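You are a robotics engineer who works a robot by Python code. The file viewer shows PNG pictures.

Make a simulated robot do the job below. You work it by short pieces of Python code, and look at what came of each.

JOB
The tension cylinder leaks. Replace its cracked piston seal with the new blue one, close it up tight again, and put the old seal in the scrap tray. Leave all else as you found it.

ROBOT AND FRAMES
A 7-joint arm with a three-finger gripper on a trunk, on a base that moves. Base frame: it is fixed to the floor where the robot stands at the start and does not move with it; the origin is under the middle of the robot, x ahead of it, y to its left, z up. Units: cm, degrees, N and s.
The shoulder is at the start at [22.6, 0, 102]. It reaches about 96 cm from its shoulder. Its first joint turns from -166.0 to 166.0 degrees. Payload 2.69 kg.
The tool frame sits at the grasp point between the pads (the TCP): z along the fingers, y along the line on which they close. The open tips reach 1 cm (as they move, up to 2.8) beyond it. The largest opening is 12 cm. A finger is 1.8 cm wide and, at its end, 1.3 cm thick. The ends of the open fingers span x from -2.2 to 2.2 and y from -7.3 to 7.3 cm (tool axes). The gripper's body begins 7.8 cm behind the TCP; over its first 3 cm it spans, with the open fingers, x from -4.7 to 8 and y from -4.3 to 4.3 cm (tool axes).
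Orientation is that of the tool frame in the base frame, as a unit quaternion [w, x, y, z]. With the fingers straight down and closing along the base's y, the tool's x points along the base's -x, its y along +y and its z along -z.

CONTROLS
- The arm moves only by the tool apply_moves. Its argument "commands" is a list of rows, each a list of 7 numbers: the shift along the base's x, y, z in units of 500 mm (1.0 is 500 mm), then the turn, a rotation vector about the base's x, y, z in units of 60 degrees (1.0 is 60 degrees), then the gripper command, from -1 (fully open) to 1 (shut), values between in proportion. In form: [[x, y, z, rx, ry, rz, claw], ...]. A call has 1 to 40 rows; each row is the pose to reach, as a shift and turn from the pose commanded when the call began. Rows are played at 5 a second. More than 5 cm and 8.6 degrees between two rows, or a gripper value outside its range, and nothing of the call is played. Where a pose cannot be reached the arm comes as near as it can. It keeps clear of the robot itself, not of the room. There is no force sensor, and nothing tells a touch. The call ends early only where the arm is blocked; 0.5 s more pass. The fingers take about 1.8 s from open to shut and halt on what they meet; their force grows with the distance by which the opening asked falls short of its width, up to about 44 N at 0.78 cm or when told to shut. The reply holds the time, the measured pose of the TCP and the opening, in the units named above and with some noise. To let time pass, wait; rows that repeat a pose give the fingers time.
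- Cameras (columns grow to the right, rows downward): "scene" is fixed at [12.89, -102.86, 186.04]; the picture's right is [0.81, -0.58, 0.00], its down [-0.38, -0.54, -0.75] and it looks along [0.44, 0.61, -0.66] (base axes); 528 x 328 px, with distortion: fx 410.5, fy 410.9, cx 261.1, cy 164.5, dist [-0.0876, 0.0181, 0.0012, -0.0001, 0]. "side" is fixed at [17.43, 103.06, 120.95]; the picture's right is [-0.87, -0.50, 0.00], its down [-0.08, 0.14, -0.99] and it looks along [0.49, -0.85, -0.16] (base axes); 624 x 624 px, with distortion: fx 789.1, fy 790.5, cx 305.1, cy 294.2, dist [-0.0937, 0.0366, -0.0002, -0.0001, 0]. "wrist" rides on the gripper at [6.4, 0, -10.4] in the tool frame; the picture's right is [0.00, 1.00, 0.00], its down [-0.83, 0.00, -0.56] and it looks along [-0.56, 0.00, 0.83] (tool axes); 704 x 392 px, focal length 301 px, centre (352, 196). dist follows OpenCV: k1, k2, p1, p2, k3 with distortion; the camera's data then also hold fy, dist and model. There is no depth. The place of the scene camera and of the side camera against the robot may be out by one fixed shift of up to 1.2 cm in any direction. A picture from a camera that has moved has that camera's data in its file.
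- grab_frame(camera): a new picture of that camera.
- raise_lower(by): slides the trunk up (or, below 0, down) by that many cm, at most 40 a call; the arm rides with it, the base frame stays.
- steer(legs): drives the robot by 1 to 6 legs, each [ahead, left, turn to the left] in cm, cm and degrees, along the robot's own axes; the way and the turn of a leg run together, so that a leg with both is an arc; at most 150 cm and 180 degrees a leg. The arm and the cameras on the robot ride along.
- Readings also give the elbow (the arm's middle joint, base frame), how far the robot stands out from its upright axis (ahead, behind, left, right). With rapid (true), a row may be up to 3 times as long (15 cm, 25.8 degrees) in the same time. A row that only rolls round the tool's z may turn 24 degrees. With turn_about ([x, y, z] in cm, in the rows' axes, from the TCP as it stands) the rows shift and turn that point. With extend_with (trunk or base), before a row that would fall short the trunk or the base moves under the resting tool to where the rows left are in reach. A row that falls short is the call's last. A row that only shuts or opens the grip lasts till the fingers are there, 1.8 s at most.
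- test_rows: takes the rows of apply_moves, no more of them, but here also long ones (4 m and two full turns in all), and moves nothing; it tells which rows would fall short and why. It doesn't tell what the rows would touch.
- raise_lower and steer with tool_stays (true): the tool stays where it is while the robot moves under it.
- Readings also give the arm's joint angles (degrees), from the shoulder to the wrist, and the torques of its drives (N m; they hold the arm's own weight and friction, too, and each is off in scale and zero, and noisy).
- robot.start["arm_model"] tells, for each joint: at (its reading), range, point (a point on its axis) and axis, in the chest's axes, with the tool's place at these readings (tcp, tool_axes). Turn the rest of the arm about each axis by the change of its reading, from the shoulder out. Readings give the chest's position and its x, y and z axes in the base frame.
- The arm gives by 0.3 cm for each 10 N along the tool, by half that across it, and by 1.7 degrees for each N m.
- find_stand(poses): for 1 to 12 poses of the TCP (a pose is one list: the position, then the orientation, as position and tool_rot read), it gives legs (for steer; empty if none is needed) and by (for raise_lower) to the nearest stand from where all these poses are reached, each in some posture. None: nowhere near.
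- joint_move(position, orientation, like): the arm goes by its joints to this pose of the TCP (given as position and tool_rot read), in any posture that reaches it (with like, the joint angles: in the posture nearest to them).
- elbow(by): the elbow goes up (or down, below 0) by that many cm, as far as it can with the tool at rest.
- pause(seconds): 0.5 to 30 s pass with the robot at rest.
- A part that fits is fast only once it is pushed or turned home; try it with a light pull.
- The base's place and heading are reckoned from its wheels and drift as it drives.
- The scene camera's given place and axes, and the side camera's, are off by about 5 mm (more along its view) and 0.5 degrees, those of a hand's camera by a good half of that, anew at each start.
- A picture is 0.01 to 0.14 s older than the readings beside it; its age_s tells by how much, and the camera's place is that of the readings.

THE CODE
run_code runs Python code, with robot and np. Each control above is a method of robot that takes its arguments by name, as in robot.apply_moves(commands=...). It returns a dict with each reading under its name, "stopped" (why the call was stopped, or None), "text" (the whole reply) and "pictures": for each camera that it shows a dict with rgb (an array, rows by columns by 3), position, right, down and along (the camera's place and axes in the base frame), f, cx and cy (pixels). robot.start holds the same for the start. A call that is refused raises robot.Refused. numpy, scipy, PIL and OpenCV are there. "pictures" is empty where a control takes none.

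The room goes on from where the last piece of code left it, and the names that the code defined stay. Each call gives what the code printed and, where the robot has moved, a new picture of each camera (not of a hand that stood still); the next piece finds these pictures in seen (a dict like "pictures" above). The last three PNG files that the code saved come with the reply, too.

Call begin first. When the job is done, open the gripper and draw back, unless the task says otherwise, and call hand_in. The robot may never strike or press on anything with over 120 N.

Request:
begin()

```text
The code runs in /workdir/runs/start0.
t: 0.0
position: [27.2, -31.28, 103.39]
tool_rot: [0.0, 0.0, 1.0, 0.0]
opening: 11.98
joint angles: [20.1, 99.5, 51.4, 123.6, 58.2, 114.9, 25.8]
joint torques: [-0.35, 9.73, -5.64, -5.12, -0.05, 0.02, 0.03]
elbow: [54.49, -14.77, 110.09]
trunk travel left (down, up): [-59.7, 1.6]
robot x, y, heading: [0.11, -0.23, -0.1]
stands out: [61.6, 30.6, 30.6, 39.4]
chest position: [12.6, -0.1, 102.0]
chest axes: [[1.0, 0.0, 0.0], [0.0, 1.0, 0.0], [0.0, 0.0, 1.0]]
at 0 s; pictures: scene, wrist, side
```

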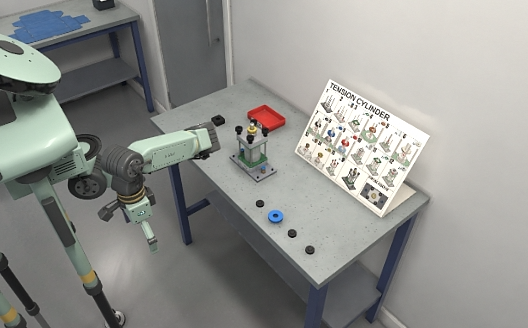

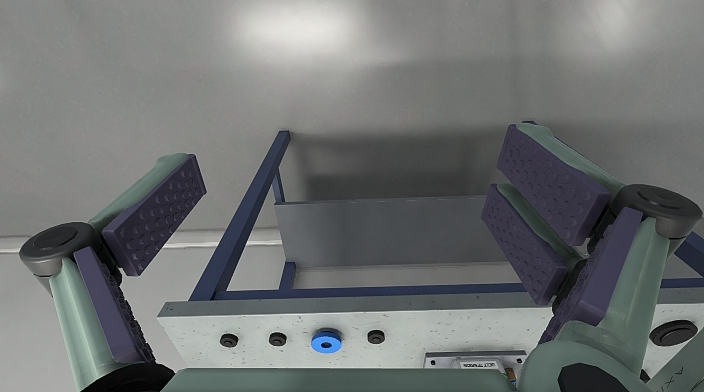

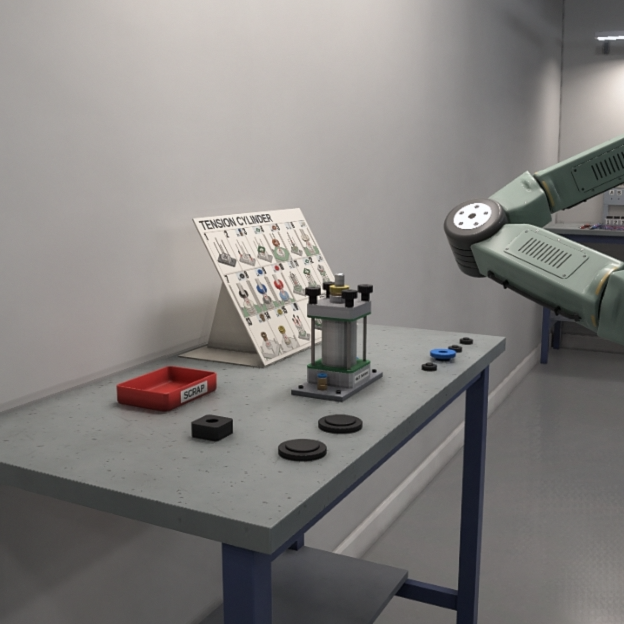

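```python
import json, cv2
from PIL import Image
s=robot.start
for k,v in s.items():
    if k!='pictures': print(k, v)
for c,p in s['pictures'].items():
    print(c, {k:(v if k!='rgb' else v.shape) for k,v in p.items()})
def up(img,box,k,name):
    x0,y0,x1,y1=box
    Image.fromarray(img[y0:y1,x0:x1]).resize(((x1-x0)*k,(y1-y0)*k),Image.BICUBIC).save(name)
up(s['pictures']['scene']['rgb'],(190,60,450,280),5,'a.png')
up(s['pictures']['side']['rgb'],(160,190,500,470),4,'b.png')
```

```text
stopped None
text t: 0.0
position: [27.2, -31.28, 103.39]
tool_rot: [0.0, 0.0, 1.0, 0.0]
opening: 11.98
joint angles: [20.1, 99.5, 51.4, 123.6, 58.2, 114.9, 25.8]
joint torques: [-0.35, 9.73, -5.64, -5.12, -0.05, 0.02, 0.03]
elbow: [54.49, -14.77, 110.09]
trunk travel left (down, up): [-59.7, 1.6]
robot x, y, heading: [0.11, -0.23, -0.1]
stands out: [61.6, 30.6, 30.6, 39.4]
chest position: [12.6, -0.1, 102.0]
chest axes: [[1.0, 0.0, 0.0], [0.0, 1.0, 0.0], [0.0, 0.0, 1.0]]
t 0.0
position [27.2, -31.28, 103.39]
tool_rot [0.0, 0.0, 1.0, 0.0]
opening 11.98
joint angles [20.1, 99.5, 51.4, 123.6, 58.2, 114.9, 25.8]
joint torques [-0.35, 9.73, -5.64, -5.12, -0.05, 0.02, 0.03]
elbow [54.49, -14.77, 110.09]
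trunk travel left (down, up) [-59.7, 1.6]
robot x, y, heading [0.11, -0.23, -0.1]
stands out [61.6, 30.6, 30.6, 39.4]
chest position [12.6, -0.1, 102.0]
chest axes [[1.0, 0.0, 0.0], [0.0, 1.0, 0.0], [0.0, 0.0, 1.0]]
arm_model {'at': [20.14, 99.5, 51.42, 123.59, 58.22, 114.9, 25.75], 'range': [[-164.0, 164.0], [-66.0, 124.0], [-147.0, 147.0], [2.0, 147.0], [-164.0, 164.0], [-115.0, 115.0], [-172.0, 172.0]], 'point': [[10.0, 0.0, 10.0], [10.0, 0.0, 0.0], [20.0, -3.67, 1.78], [42.04, -14.69, 8.11], [34.64, -21.59, 14.65], [14.64, -31.24, 24.95], [14.64, -31.24, 17.95]], 'axis': [[0.0, 0.0, -1.0], [-0.3443, -0.9388, 0.0], [0.926, -0.3396, 0.165], [-0.0936, -0.6299, -0.771], [-0.817, -0.394, 0.4211], [0.4344, -0.9007, 0.0], [0.0, 0.0, -1.0]], 'slides': [False, False, False, False, False, False, False], 'tcp': [14.64, -31.24, 1.41], 'tool_axes': [[-1.0, 0.0001, 0.0], [0.0001, 1.0, 0.0], [0.0, 0.0, -1.0]]}
scene {'position': array([  12.89, -102.86,  186.04]), 'right': array([ 0.8131, -0.5821,  0.    ]), 'down': array([-0.3835, -0.5358, -0.7522]), 'along': array([ 0.4379,  0.6117, -0.6589]), 'f': 410.5, 'cx': 261.1, 'cy': 164.5, 'fy': 410.9, 'dist': array([-0.0876,  0.0181,  0.0012, -0.0001,  0.    ]), 'model': 'radial', 'age_s': 0.059, 'rgb': (328, 528, 3)}
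wrist {'position': array([ 20.76, -31.35, 113.8 ]), 'right': array([-6.5e-03,  1.0e+00, -7.0e-04]), 'down': array([0.8322, 0.0057, 0.5543]), 'along': array([ 0.5543,  0.003 , -0.8324]), 'f': 301.1, 'cx': 352.0, 'cy': 196.0, 'age_s': 0.025, 'rgb': (392, 704, 3)}
side {'position': array([ 17.43, 103.06, 120.95]), 'right': array([-0.8654, -0.501 ,  0.    ]), 'down': array([-0.0809,  0.1397, -0.9869]), 'along': array([ 0.4944, -0.8541, -0.1615]), 'f': 789.1, 'cx': 305.1, 'cy': 294.2, 'fy': 790.5, 'dist': array([-0.0937,  0.0366, -0.0002, -0.0001,  0.    ]), 'model': 'radial', 'age_s': 0.095, 'rgb': (624, 624, 3)}
at 0 s; pictures: a.png, b.png
```

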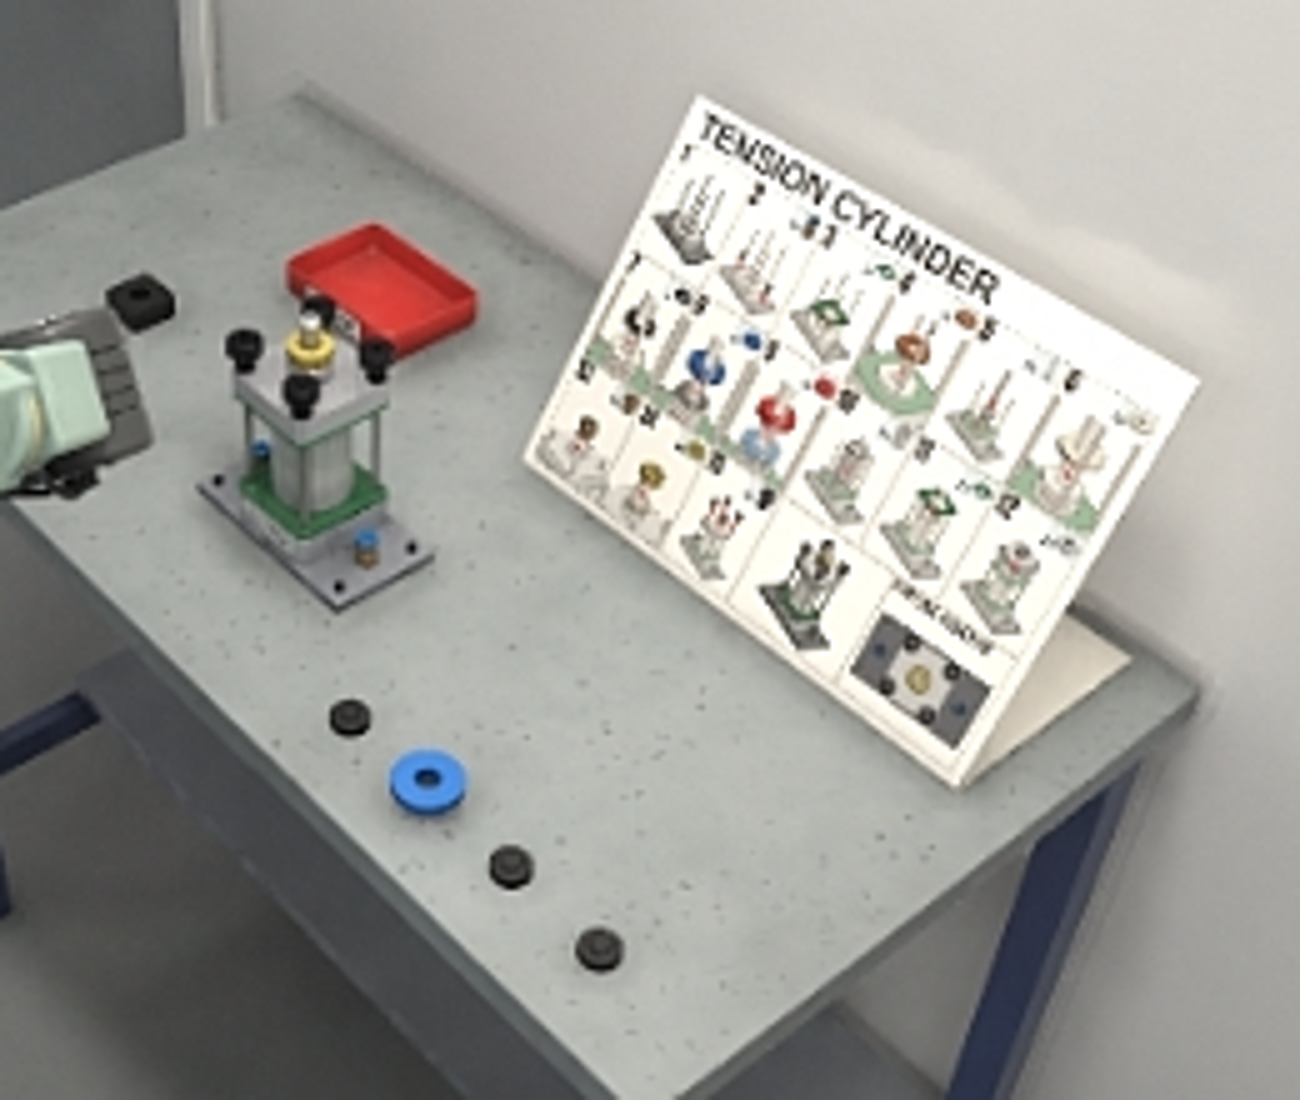

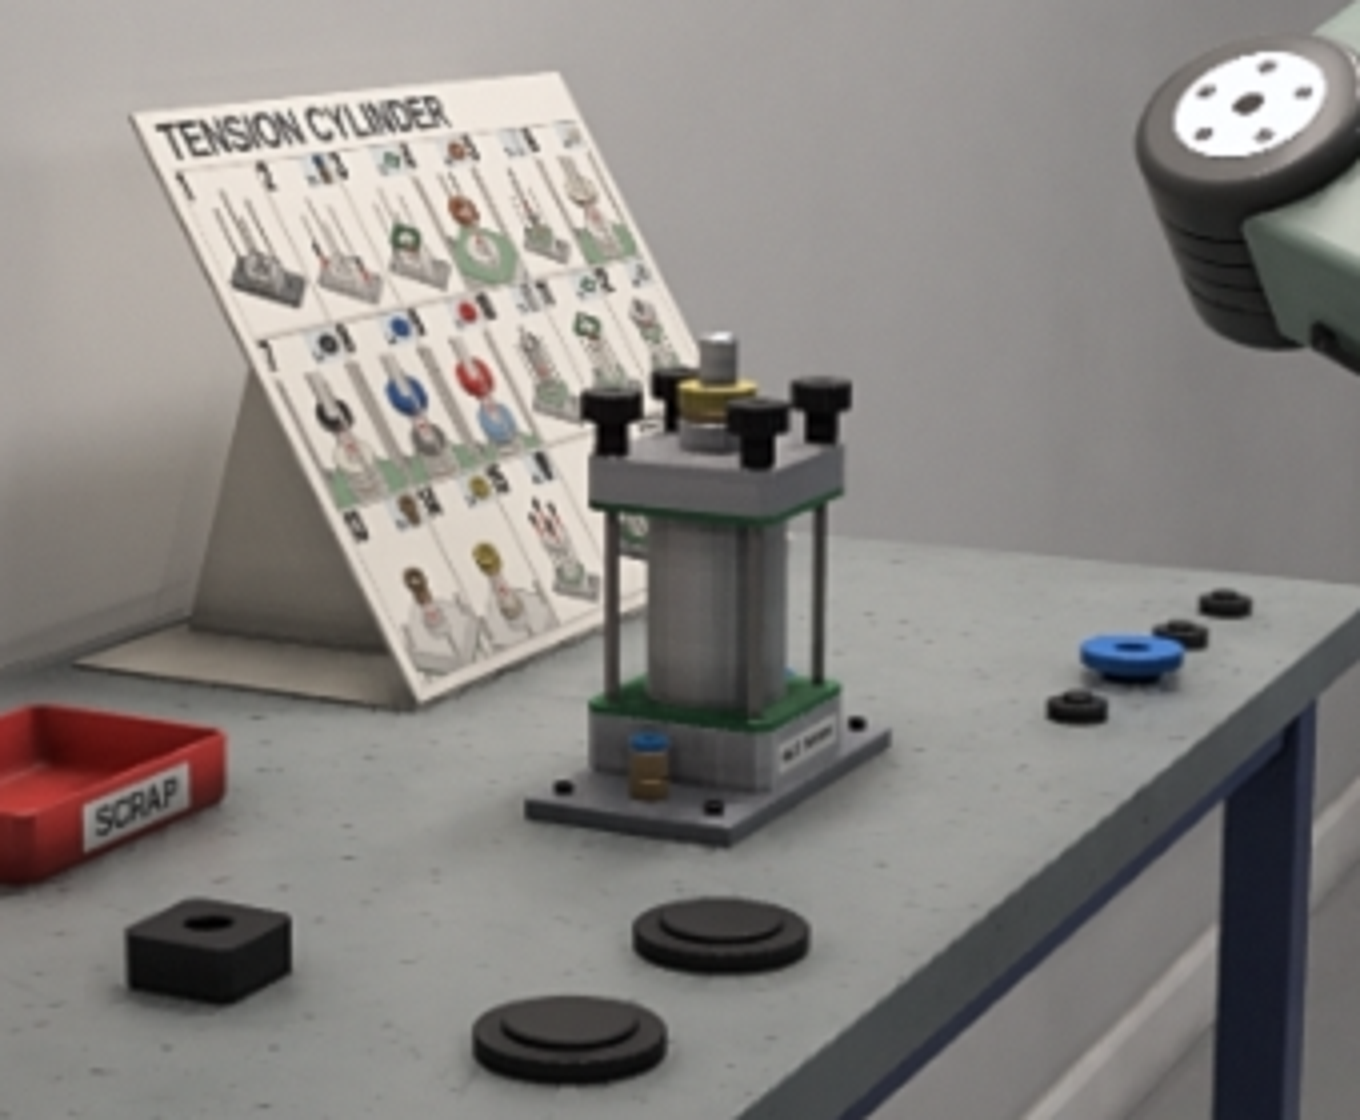

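```python
from scipy.spatial.transform import Rotation as Rot
np.set_printoptions(precision=2,suppress=True,linewidth=150)
def ray(p,u,v):
    fy=p.get('fy',p['f'])
    if 'dist' in p and p['dist'] is not None:
        K=np.array([[p['f'],0,p['cx']],[0,fy,p['cy']],[0,0,1.]])
        x,y=cv2.undistortPoints(np.array([[[u,v]]],float),K,np.array(p['dist'],float))[0,0]
    else:
        x,y=(u-p['cx'])/p['f'],(v-p['cy'])/fy
    d=np.array(p['right'])*x+np.array(p['down'])*y+np.array(p['along'])
    return np.array(p['position'],float),d/np.linalg.norm(d)
def proj(p,X):
    X=np.atleast_2d(np.array(X,float))-np.array(p['position'])
    c=np.stack([X@np.array(p['right']),X@np.array(p['down']),X@np.array(p['along'])],1)
    x=c[:,0]/c[:,2];y=c[:,1]/c[:,2]
    if 'dist' in p and p['dist'] is not None:
        k1,k2,p1,p2,k3=p['dist'];r2=x*x+y*y;g=1+k1*r2+k2*r2*r2+k3*r2**3
        x,y=x*g+2*p1*x*y+p2*(r2+2*x*x),y*g+p1*(r2+2*y*y)+2*p2*x*y
    return np.stack([x*p['f']+p['cx'],y*p.get('fy',p['f'])+p['cy']],1)
def tri(obs):
    A=np.zeros((3,3));b=np.zeros(3);R=[]
    for p,u,v in obs:
        o,d=ray(p,u,v);M=np.eye(3)-np.outer(d,d);A+=M;b+=M@o;R.append((o,M))
    X=np.linalg.solve(A,b)
    return X,[round(float(np.linalg.norm(M@(X-o))),2) for o,M in R]
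def onz(p,u,v,z):
    o,d=ray(p,u,v);return o+d*(z-o[2])/d[2]
S0=s['pictures']['scene'];D0=s['pictures']['side'];W0=s['pictures']['wrist']
a=lambda x,y:(S0,x/5+190,y/5+60)
b=lambda x,y:(D0,x/4+160,y/4+190)
for n,o in dict(rod=[a(311,318),b(718,337)],blue=[a(428,777),b(1132,647),(W0,326,343)],p1=[a(350,714),b(1077,698),(W0,376,338)],p2=[a(511,864),b(1181,626),(W0,278,340)],p3=[a(600,945),b(1225,596),(W0,229,342)],sq=[a(141,293),b(208,921)],
   bTL=[a(698,95),b(131,111)],bTR=[a(1199,380),b(558,72)],bBL=[a(524,459),b(417,703)]).items():
    print(n,*tri(o))
for n,uv in dict(d1=(720,920),d2=(570,1017)).items(): print(n,onz(*b(*uv),86))
```

```text
rod [ 76.26  -8.64 104.15] [0.77, 0.77]
blue [ 67.42 -34.66  86.84] [0.93, 0.47, 0.65]
p1 [ 67.05 -26.65  86.15] [0.85, 0.42, 0.58]
p2 [ 67.76 -42.66  86.12] [0.76, 0.39, 0.52]
p3 [ 68.18 -50.64  86.14] [0.77, 0.48, 0.55]
sq [79.66 21.58 87.75] [0.78, 0.78]
bTL [108.13 -11.68 112.16] [0.82, 0.82]
bTR [110.15 -53.69 111.85] [0.78, 0.78]
bBL [ 93.22 -12.18  86.  ] [0.78, 0.78]
d1 [65.98  9.48 86.  ]
d2 [65.62 20.47 86.  ]
at 0 s; pictures: none, as the robot has not moved
```

```python
import time
ST={'r':robot.start,'g':-1.0}
def q2R(q): return Rot.from_quat([q[1],q[2],q[3],q[0]])
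def R2q(R):
    q=R.as_quat();return [q[3],q[0],q[1],q[2]]
RD=q2R([0,0,1,0])
def ori(yaw=0,pitch=0,roll=0):
    # yaw about base z (after), pitch>0: fingers point forward (+x)
    return Rot.from_euler('z',yaw,degrees=True)*Rot.from_euler('y',-pitch,degrees=True)*Rot.from_euler('x',roll,degrees=True)*RD
ST['p']=np.array(s['position'],float);ST['R']=q2R(s['tool_rot'])
def cur():
    r=ST['r'];return np.array(r['position'],float),q2R(r['tool_rot'])
def resync():
    ST['p'],ST['R']=cur()
def mkrows(wps,step=3.0,astep=7.0):
    p0,R0=ST['p'],ST['R'];rows=[];pp,Rp=p0,R0
    for w in wps:
        p,R,g=w[:3];p=np.array(p,float)
        st=w[3] if len(w)>3 else step
        rv=(R*Rp.inv()).as_rotvec()
        n=max(1,int(np.ceil(np.linalg.norm(p-pp)/st-1e-6)),int(np.ceil(np.degrees(np.linalg.norm(rv))/astep-1e-6)))
        for i in range(1,n+1):
            rows.append((pp+(p-pp)*i/n,Rot.from_rotvec(rv*i/n)*Rp,g))
        pp,Rp=p,R
    return rows
def enc(rows):
    return [[*map(float,(p-ST['p'])/50),*map(float,np.degrees((R*ST['R'].inv()).as_rotvec())/60),float(g)] for p,R,g in rows]
def show(r=None):
    r=r or ST['r'];p=np.array(r['position']);R=q2R(r['tool_rot'])
    e=(R*RD.inv()).as_euler('ZYX',degrees=True)
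    print('t',r['t'],'p',p,'err',p-ST['p'],'ypr',e,'open',r['opening'],'J',r['joint angles'],'T',r['joint torques'],'elb',r['elbow'],'stop',r['stopped'])
def play(rows,quiet=False,**kw):
    while rows:
        # keep each call's total turn under 170 deg
        k=0
        while k<min(40,len(rows)) and (rows[k][1]*ST['R'].inv()).magnitude()<np.radians(170): k+=1
        ch,rows=rows[:k],rows[k:]
        r=robot.apply_moves(commands=enc(ch),**kw);ST['r']=r
        ST['p'],ST['R'],ST['g']=ch[-1]
        if r['stopped']:
            print('STOPPED',r['text']);resync();return r
    if not quiet: show()
    return r
def go(p=None,R=None,g=None,step=3.0,astep=7.0,quiet=False,**kw):
    p=ST['p'] if p is None else p;R=ST['R'] if R is None else R;g=ST['g'] if g is None else g
    return play(mkrows([(p,R,g)],step,astep),quiet,**kw)
def path(wps,step=3.0,astep=7.0,quiet=False,**kw): return play(mkrows(wps,step,astep),quiet,**kw)
def test(wps):
    r=robot.test_rows(commands=enc([(np.array(w[0],float),w[1],w[2]) for w in wps]));print(r['text']);return r
def grab(c='wrist'):
    r=robot.grab_frame(camera=c);return r['pictures'][c]
test([((40,-33,115),ori(),-1),((60,-33,115),ori(),-1),((76,-33,110),ori(0,27),-1)])
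test([((40,-33,115),ori(),-1),((60,-33,115),ori(),-1),((76,-9,120),ori(0,0),-1)])
print(robot.find_stand(poses=[[76,-9,122,*R2q(ori())],[80,22,88,*R2q(ori())],[68,-51,88,*R2q(ori())],[95,10,92,*R2q(ori())]])['text'])
```

```text
every row is in reach
would fall short: row 3 (row 3: joint 2, 6 at its end (1 is at the shoulder); short by 18.4 cm and 1.0 degrees; no clear posture reaches the last pose from here; it does with the tool turned by [-15.0, 0.0, 0.0] degrees about the base axes; with extend_with the robot looks for a place from which the rows are in reach)
legs: None
by: None
at 0 s; pictures: scene, wrist, side
```

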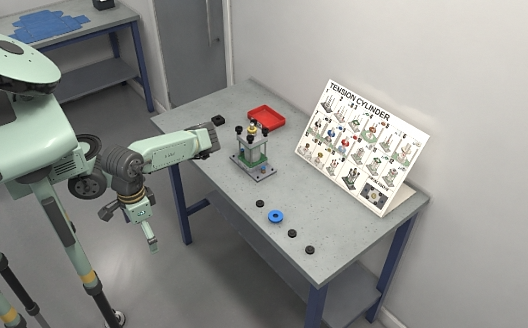

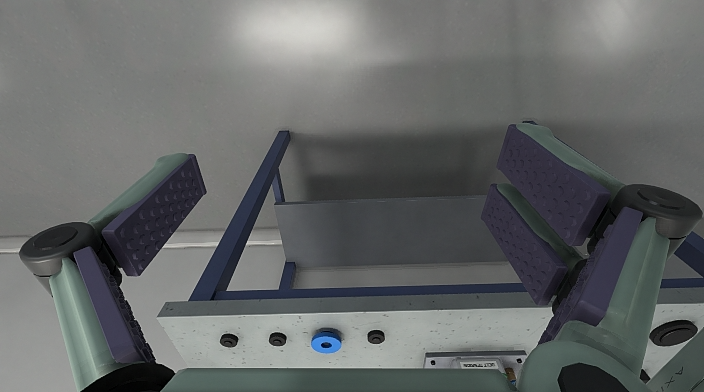

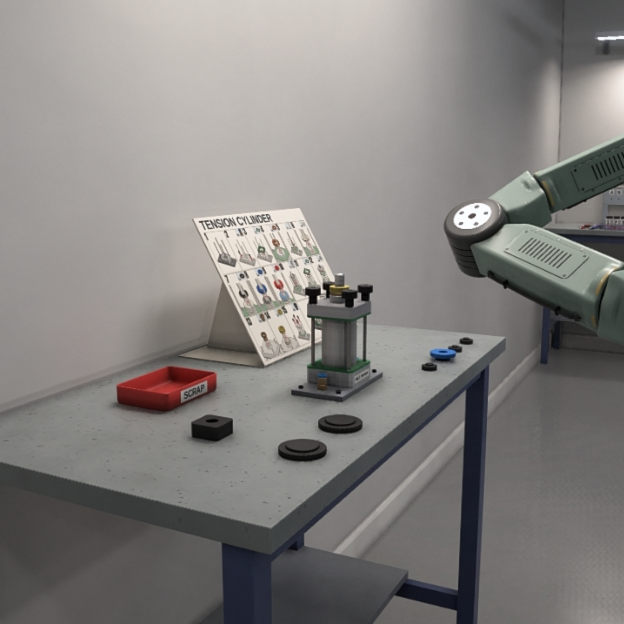

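```python
r=path([((40,-35,113),ori(0,10),-1),((60,-35,113),ori(0,20),-1),((78,-33,106),ori(0,30),-1)])
```

```text
t 4.5 p [ 78.03 -32.91 106.13] err [0.03 0.09 0.13] ypr [ -0.13 -29.55   0.03] open 11.98 J [-5.6, 110.0, 76.0, 79.0, 101.7, 98.9, 108.4] T [-0.26, 14.44, -7.2, -3.11, 0.74, -0.18, 0.09] elb [56.56, 0.2, 115.05] stop None
at 4 s; pictures: scene, wrist, side
```

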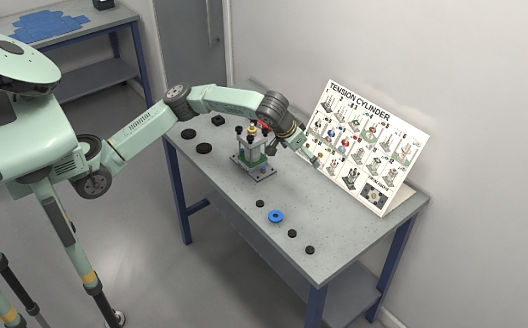

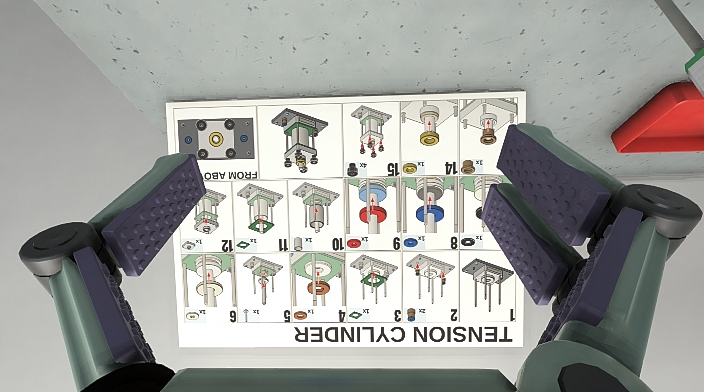

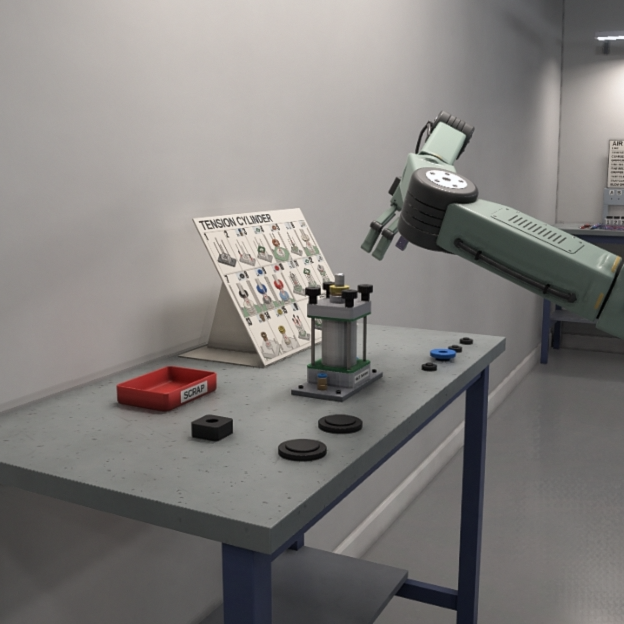

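```python
def sv(p,name,box=None,k=2,rot=True):
    im=p['rgb']
    if box: im=im[box[1]:box[3],box[0]:box[2]]
    if rot: im=im[::-1,::-1]
    Image.fromarray(np.ascontiguousarray(im)).resize((int(im.shape[1]*k),int(im.shape[0]*k)),Image.LANCZOS).save(name)
test([((91,-28,100),ori(0,30),-1),((91,-38,100),ori(0,30),-1)])
go((91,-28,100),ori(0,30))
B1=grab();sv(B1,'a.png',(100,0,704,392),3)
```

```text
every row is in reach
t 6.2 p [ 91.09 -27.95  99.99] err [ 0.09  0.05 -0.01] ypr [ -0.13 -29.55   0.03] open 11.98 J [-4.7, 104.1, 82.1, 59.7, 106.1, 86.8, 125.4] T [-0.11, 18.1, -6.28, -1.57, 0.66, -0.44, 0.04] elb [57.72, -0.75, 111.4] stop None
at 6 s; pictures: scene, wrist, side, a.png
```

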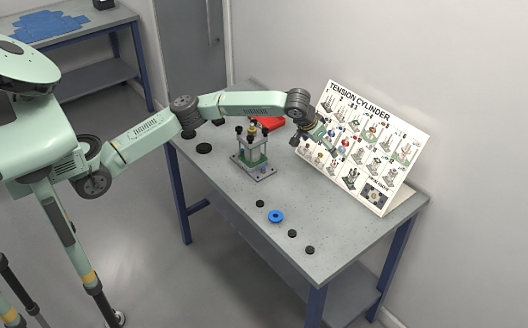

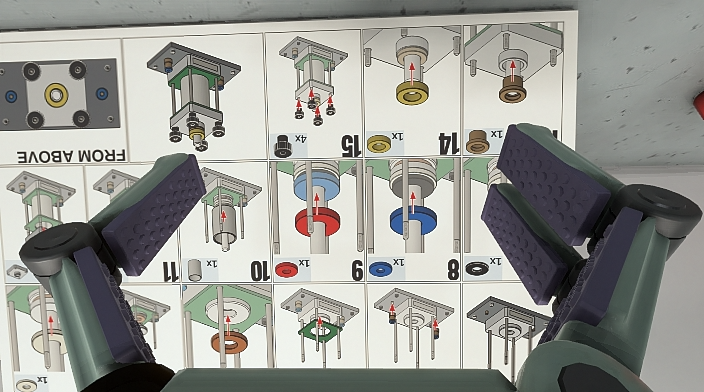

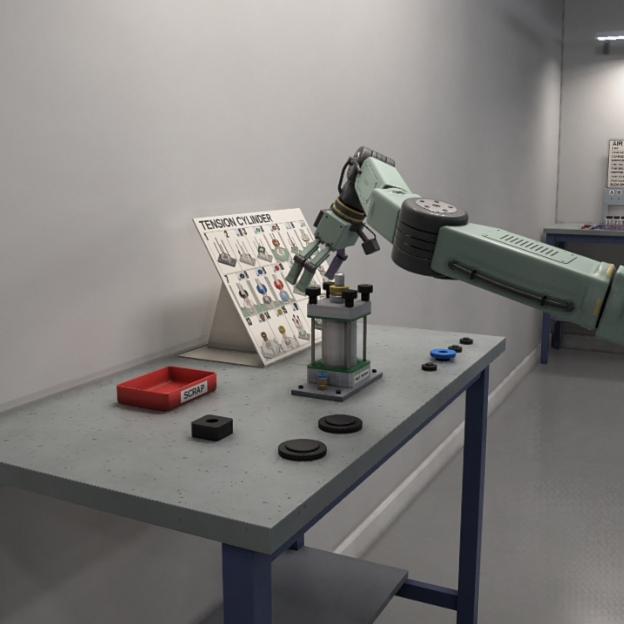

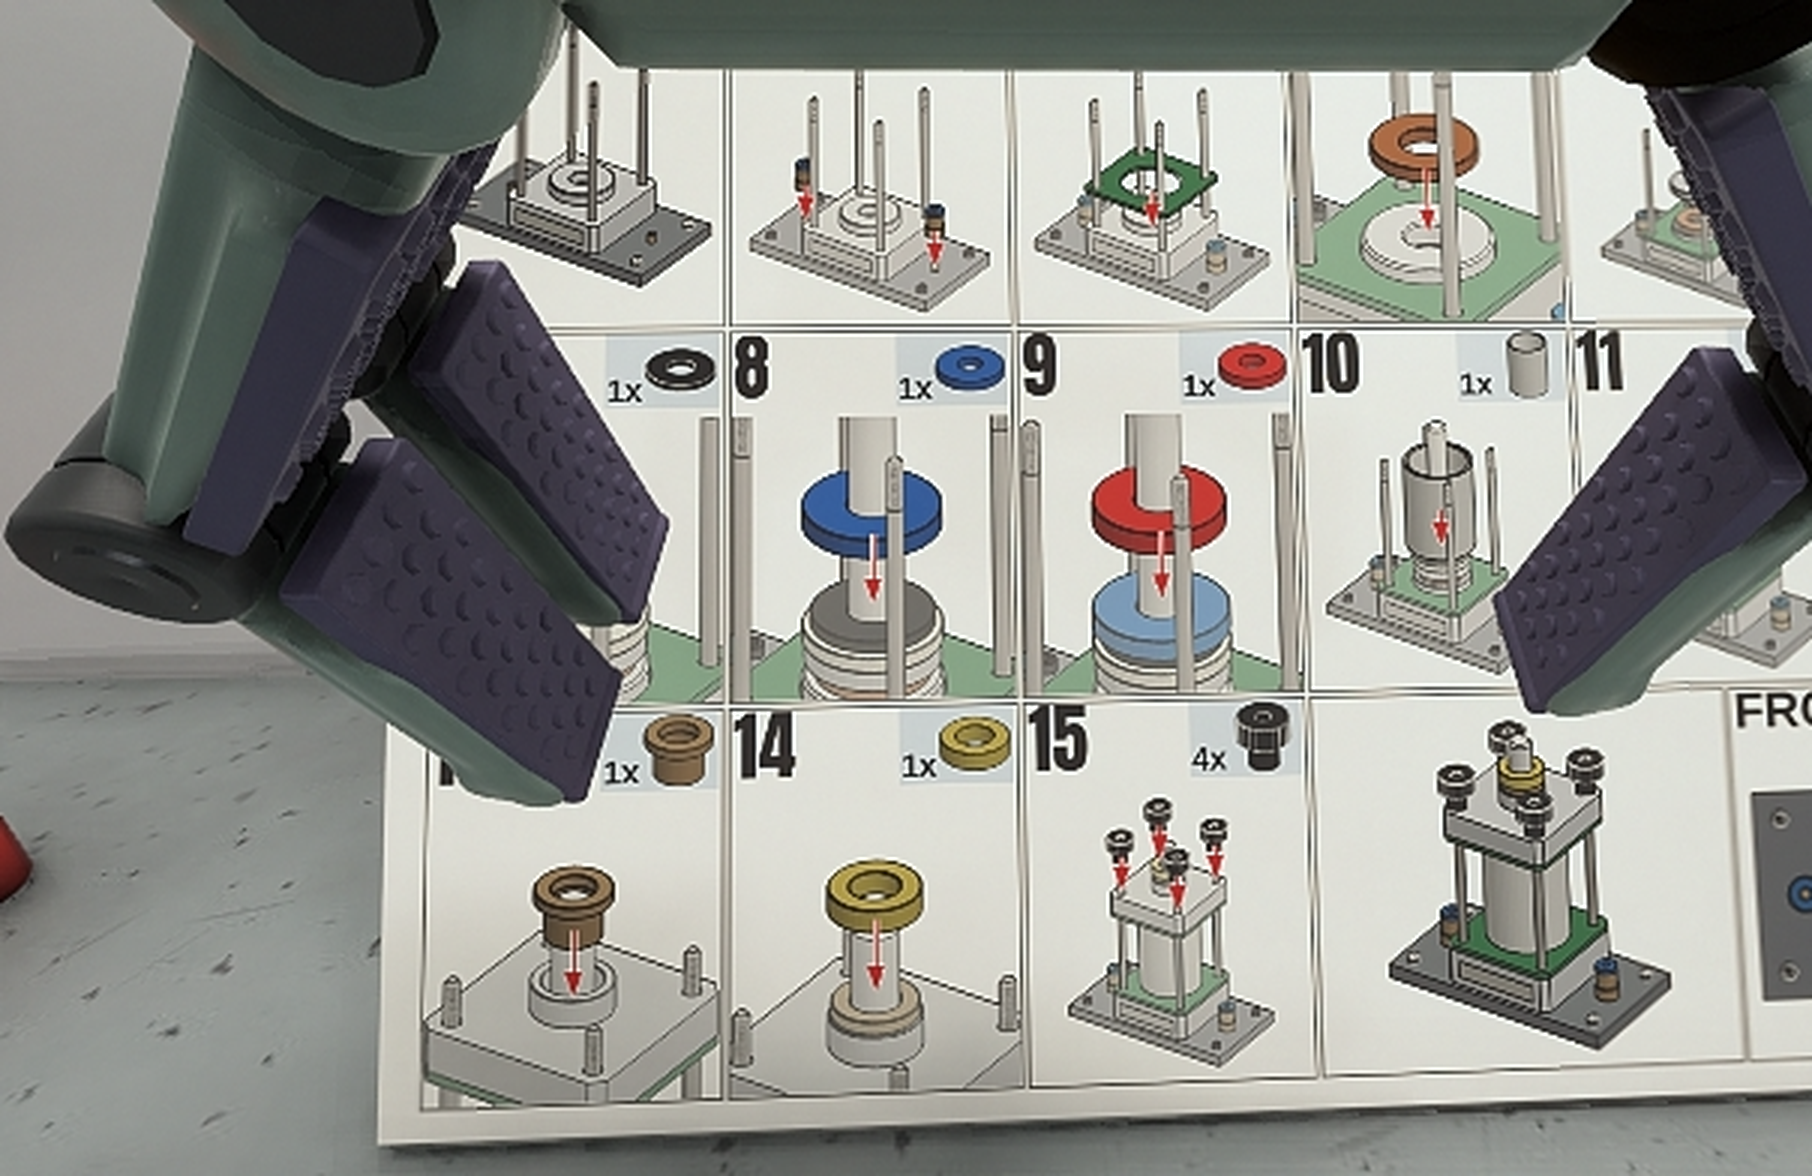

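```python
go((94,-24,107),ori(0,30))
B2=grab();sv(B2,'a.png',(100,0,604,392),3)
go((93,-41,105),ori(0,30))
B3=grab();sv(B3,'b.png',(100,0,604,392),3)
```

```text
t 7.4 p [ 93.99 -23.95 106.98] err [-0.01  0.05 -0.02] ypr [ -0.26 -29.8    0.07] open 11.98 J [-2.3, 109.4, 80.3, 45.2, 103.2, 88.6, 137.7] T [-0.33, 18.22, -5.26, -1.0, 0.56, -0.53, 0.17] elb [56.49, -2.07, 114.57] stop None
t 8.7 p [ 93.19 -34.41 105.82] err [0.19 6.59 0.82] ypr [ -0.26 -29.91   0.07] open 11.98 J [25.2, 109.5, 89.6, 9.4, 103.8, 84.3, 147.0] T [0.07, 19.89, -0.56, -0.34, 0.43, -0.69, 0.01] elb [52.16, -17.68, 114.18] stop None
at 9 s; pictures: scene, wrist, side, a.png, b.png
```

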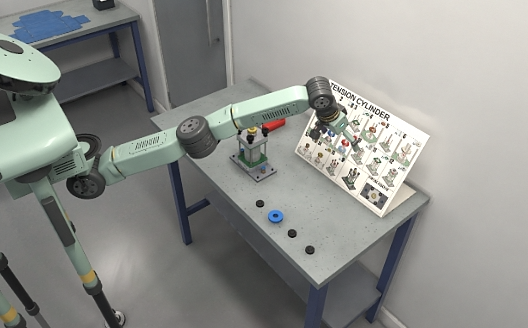

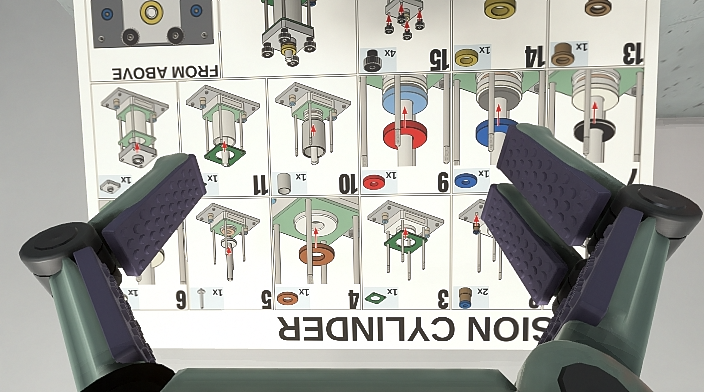

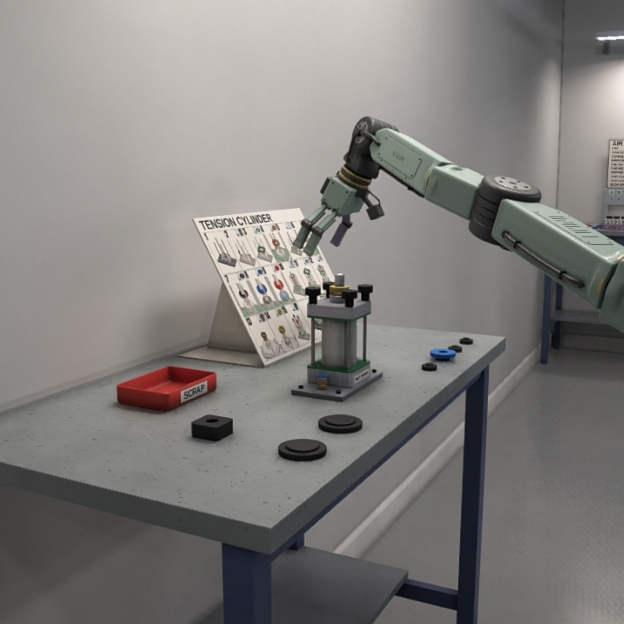

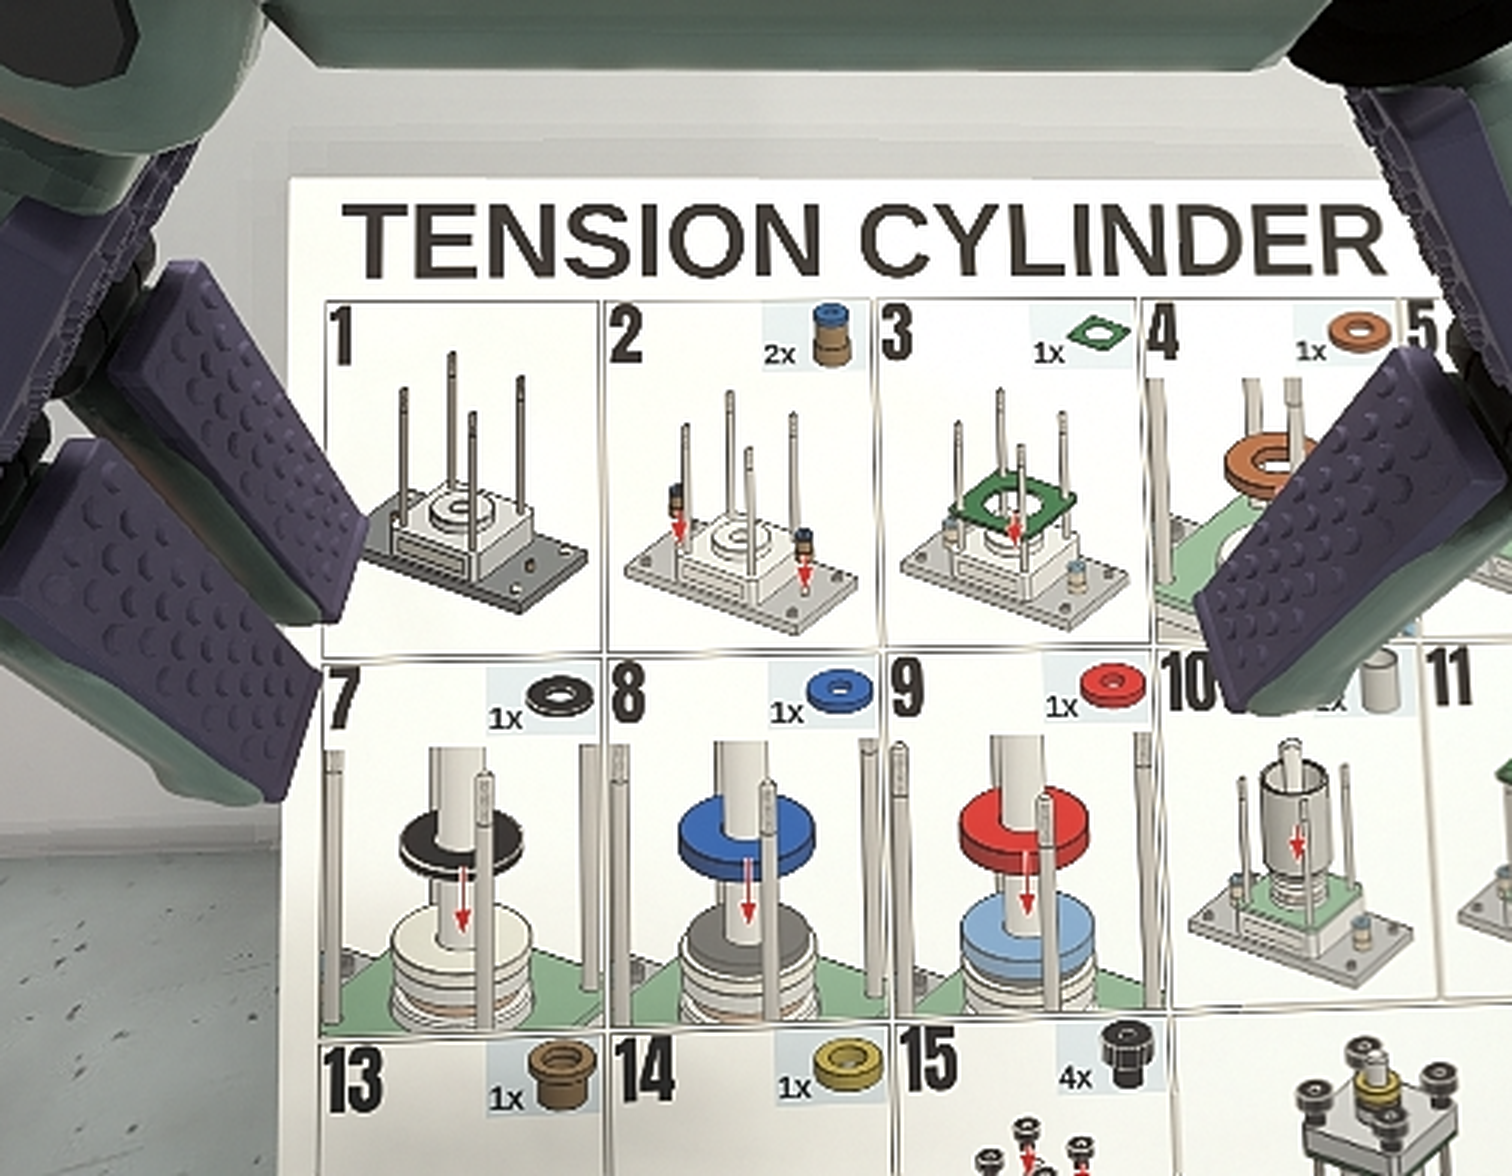

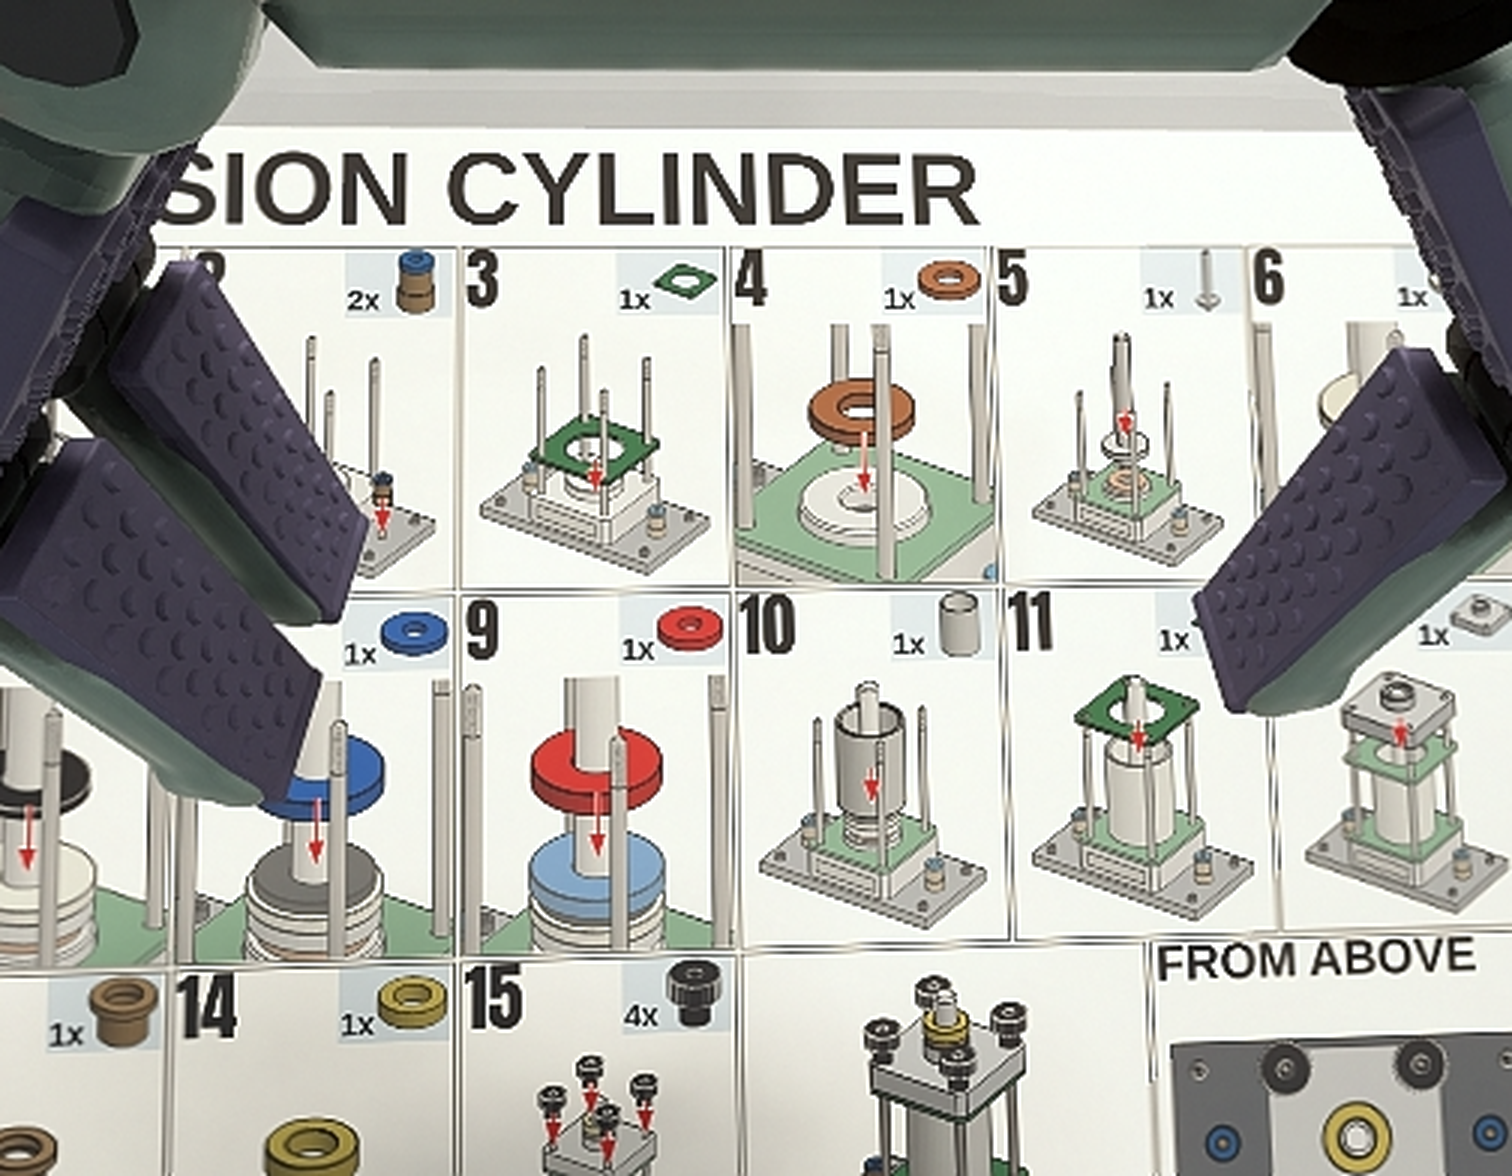

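```python
print(ST['r']['text']); print([k for k in ST['r']])
resync()
def play(rows,quiet=False,tol=1.5,**kw):
    while rows:
        k=0
        while k<min(40,len(rows)) and (rows[k][1]*ST['R'].inv()).magnitude()<np.radians(170): k+=1
        ch,rows=rows[:k],rows[k:]
        r=robot.apply_moves(commands=enc(ch),**kw);ST['r']=r
        ST['p'],ST['R'],ST['g']=ch[-1]
        p,R=cur()
        if r['stopped'] or 'short' in r['text'] or np.linalg.norm(p-ST['p'])>tol or np.degrees((R*ST['R'].inv()).magnitude())>4:
            print('PROBLEM',r['text']);resync();raise RuntimeError('move not completed')
    if not quiet: show()
    return r
test([((80,-30,112),ori(0,25),-1),((70,-20,113),ori(0,10),-1),((68,-9,112),ori(0,0),-1)])
```

```text
t: 8.7
position: [93.19, -34.41, 105.82]
tool_rot: [0.258, 0.002, 0.966, 0.0]
opening: 11.98
joint angles: [25.2, 109.5, 89.6, 9.4, 103.8, 84.3, 147.0]
joint torques: [0.07, 19.89, -0.56, -0.34, 0.43, -0.69, 0.01]
elbow: [52.16, -17.68, 114.18]
out of reach, approached as far as the arm can: row 4 (row 4: the arm is stretched; short by 1.0 cm and 0.0 degrees)
joints allow a turn about the tool's z of: [30.0, -320.0]
trunk travel left (down, up): [-59.7, 1.6]
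robot x, y, heading: [0.11, -0.22, -0.1]
stands out: [95.7, 30.6, 30.6, 42.5]
chest position: [12.64, 0.02, 101.99]
chest axes: [[1.0, 0.0001, -0.0002], [-0.0001, 1.0, -0.0001], [0.0002, 0.0001, 1.0]]
['stopped', 'text', 't', 'position', 'tool_rot', 'opening', 'joint angles', 'joint torques', 'elbow', 'out of reach, approached as far as the arm can', "joints allow a turn about the tool's z of", 'trunk travel left (down, up)', 'robot x, y, heading', 'stands out', 'chest position', 'chest axes', 'pictures']
every row is in reach
at 9 s; pictures: scene, wrist, side
```

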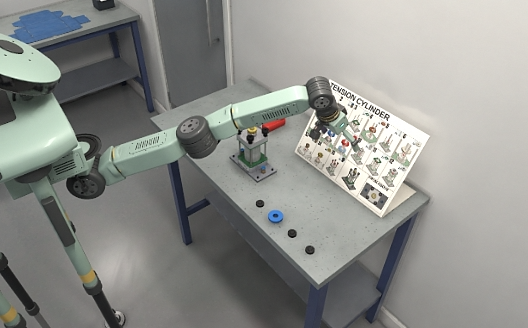

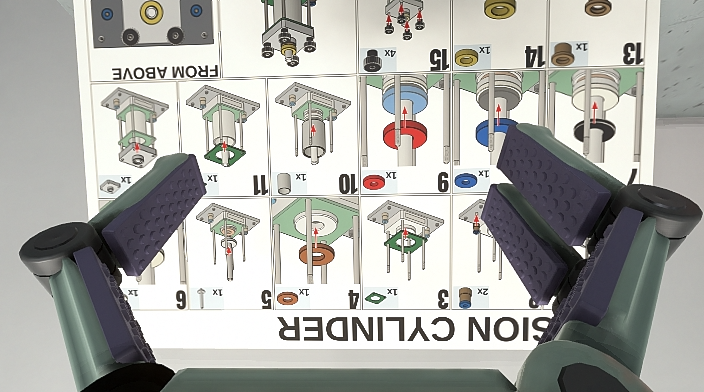

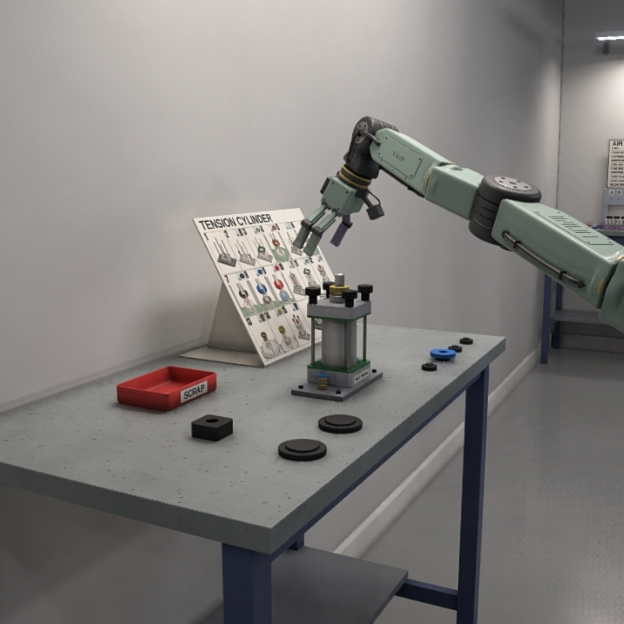

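```python
path([((80,-30,112),ori(0,25),-1),((70,-20,113),ori(0,10),-1),((70,-9,111),ori(0,0),-1)])
V=[grab()];sv(V[-1],'a.png',(152,0,552,392),3)
```

```text
t 12.4 p [ 70.07  -8.95 111.01] err [0.07 0.05 0.01] ypr [ 0.23 -0.34 -0.  ] open 11.98 J [-36.4, 113.4, 64.8, 84.3, 67.0, 115.1, 121.4] T [0.41, 13.5, -6.61, -4.2, 0.03, 0.23, 0.03] elb [50.7, 16.27, 117.87] stop None
at 12 s; pictures: scene, wrist, side, a.png
```

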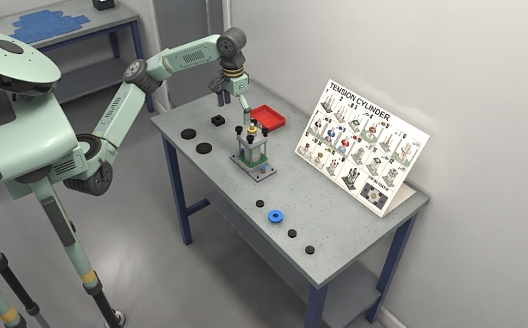

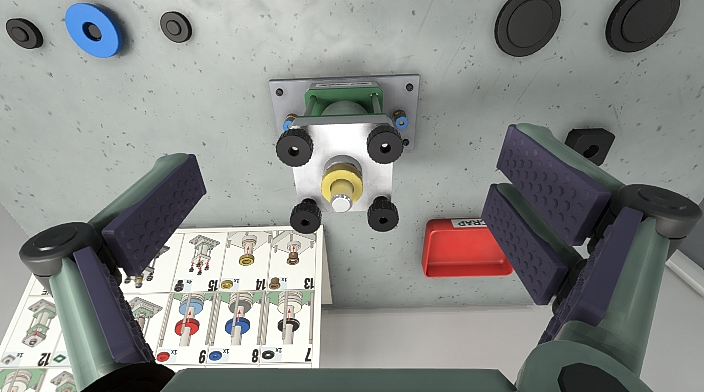

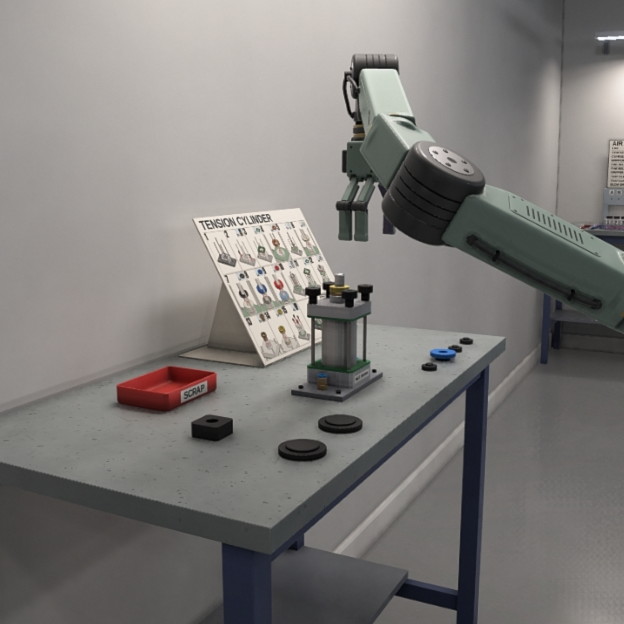

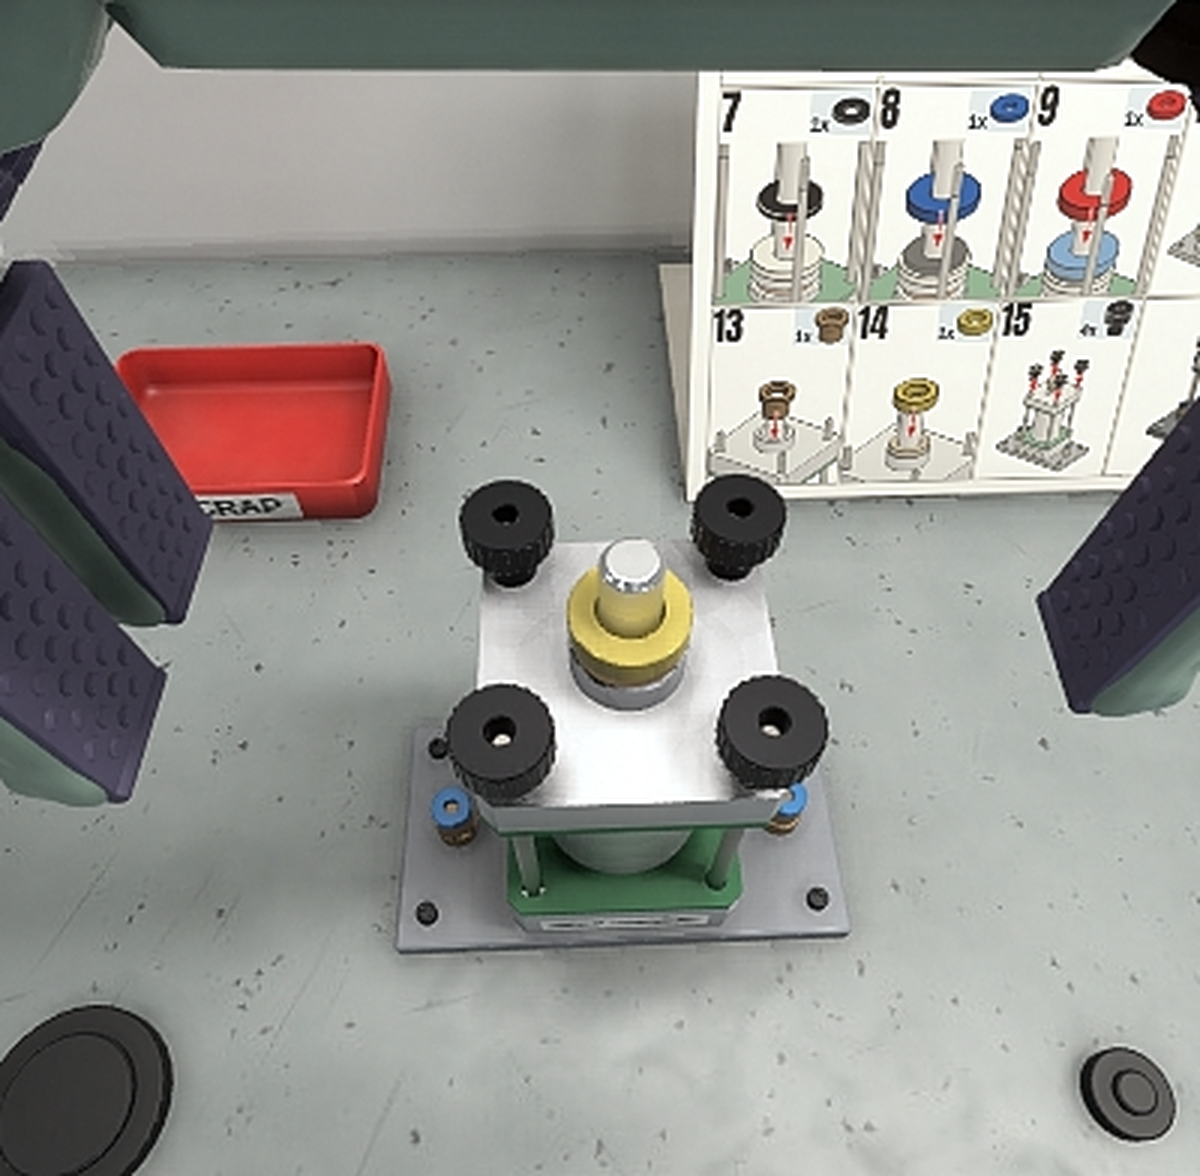

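```python
for i in range(5):
    r=robot.grab_frame(camera='wrist');p=r['pictures']['wrist']
    print(r.get('t'),r.get('position'),r.get('tool_rot'),r.get('joint angles'),p['position'],np.round(p['along']*1000,1),np.round(p['right']*1000,1))
print(r['text'])
```

```text
None None None None [ 63.58  -8.82 121.25] [ 561.9    3.6 -827.2] [  -8.4 1000.    -1.4]
None None None None [ 63.58  -8.82 121.25] [ 561.9    3.6 -827.2] [  -8.4 1000.    -1.4]
None None None None [ 63.58  -8.82 121.25] [ 561.9    3.6 -827.2] [  -8.4 1000.    -1.4]
None None None None [ 63.58  -8.82 121.25] [ 561.9    3.6 -827.2] [  -8.4 1000.    -1.4]
None None None None [ 63.58  -8.82 121.25] [ 561.9    3.6 -827.2] [  -8.4 1000.    -1.4]
taken
at 12 s; pictures: none, as the robot has not moved
```

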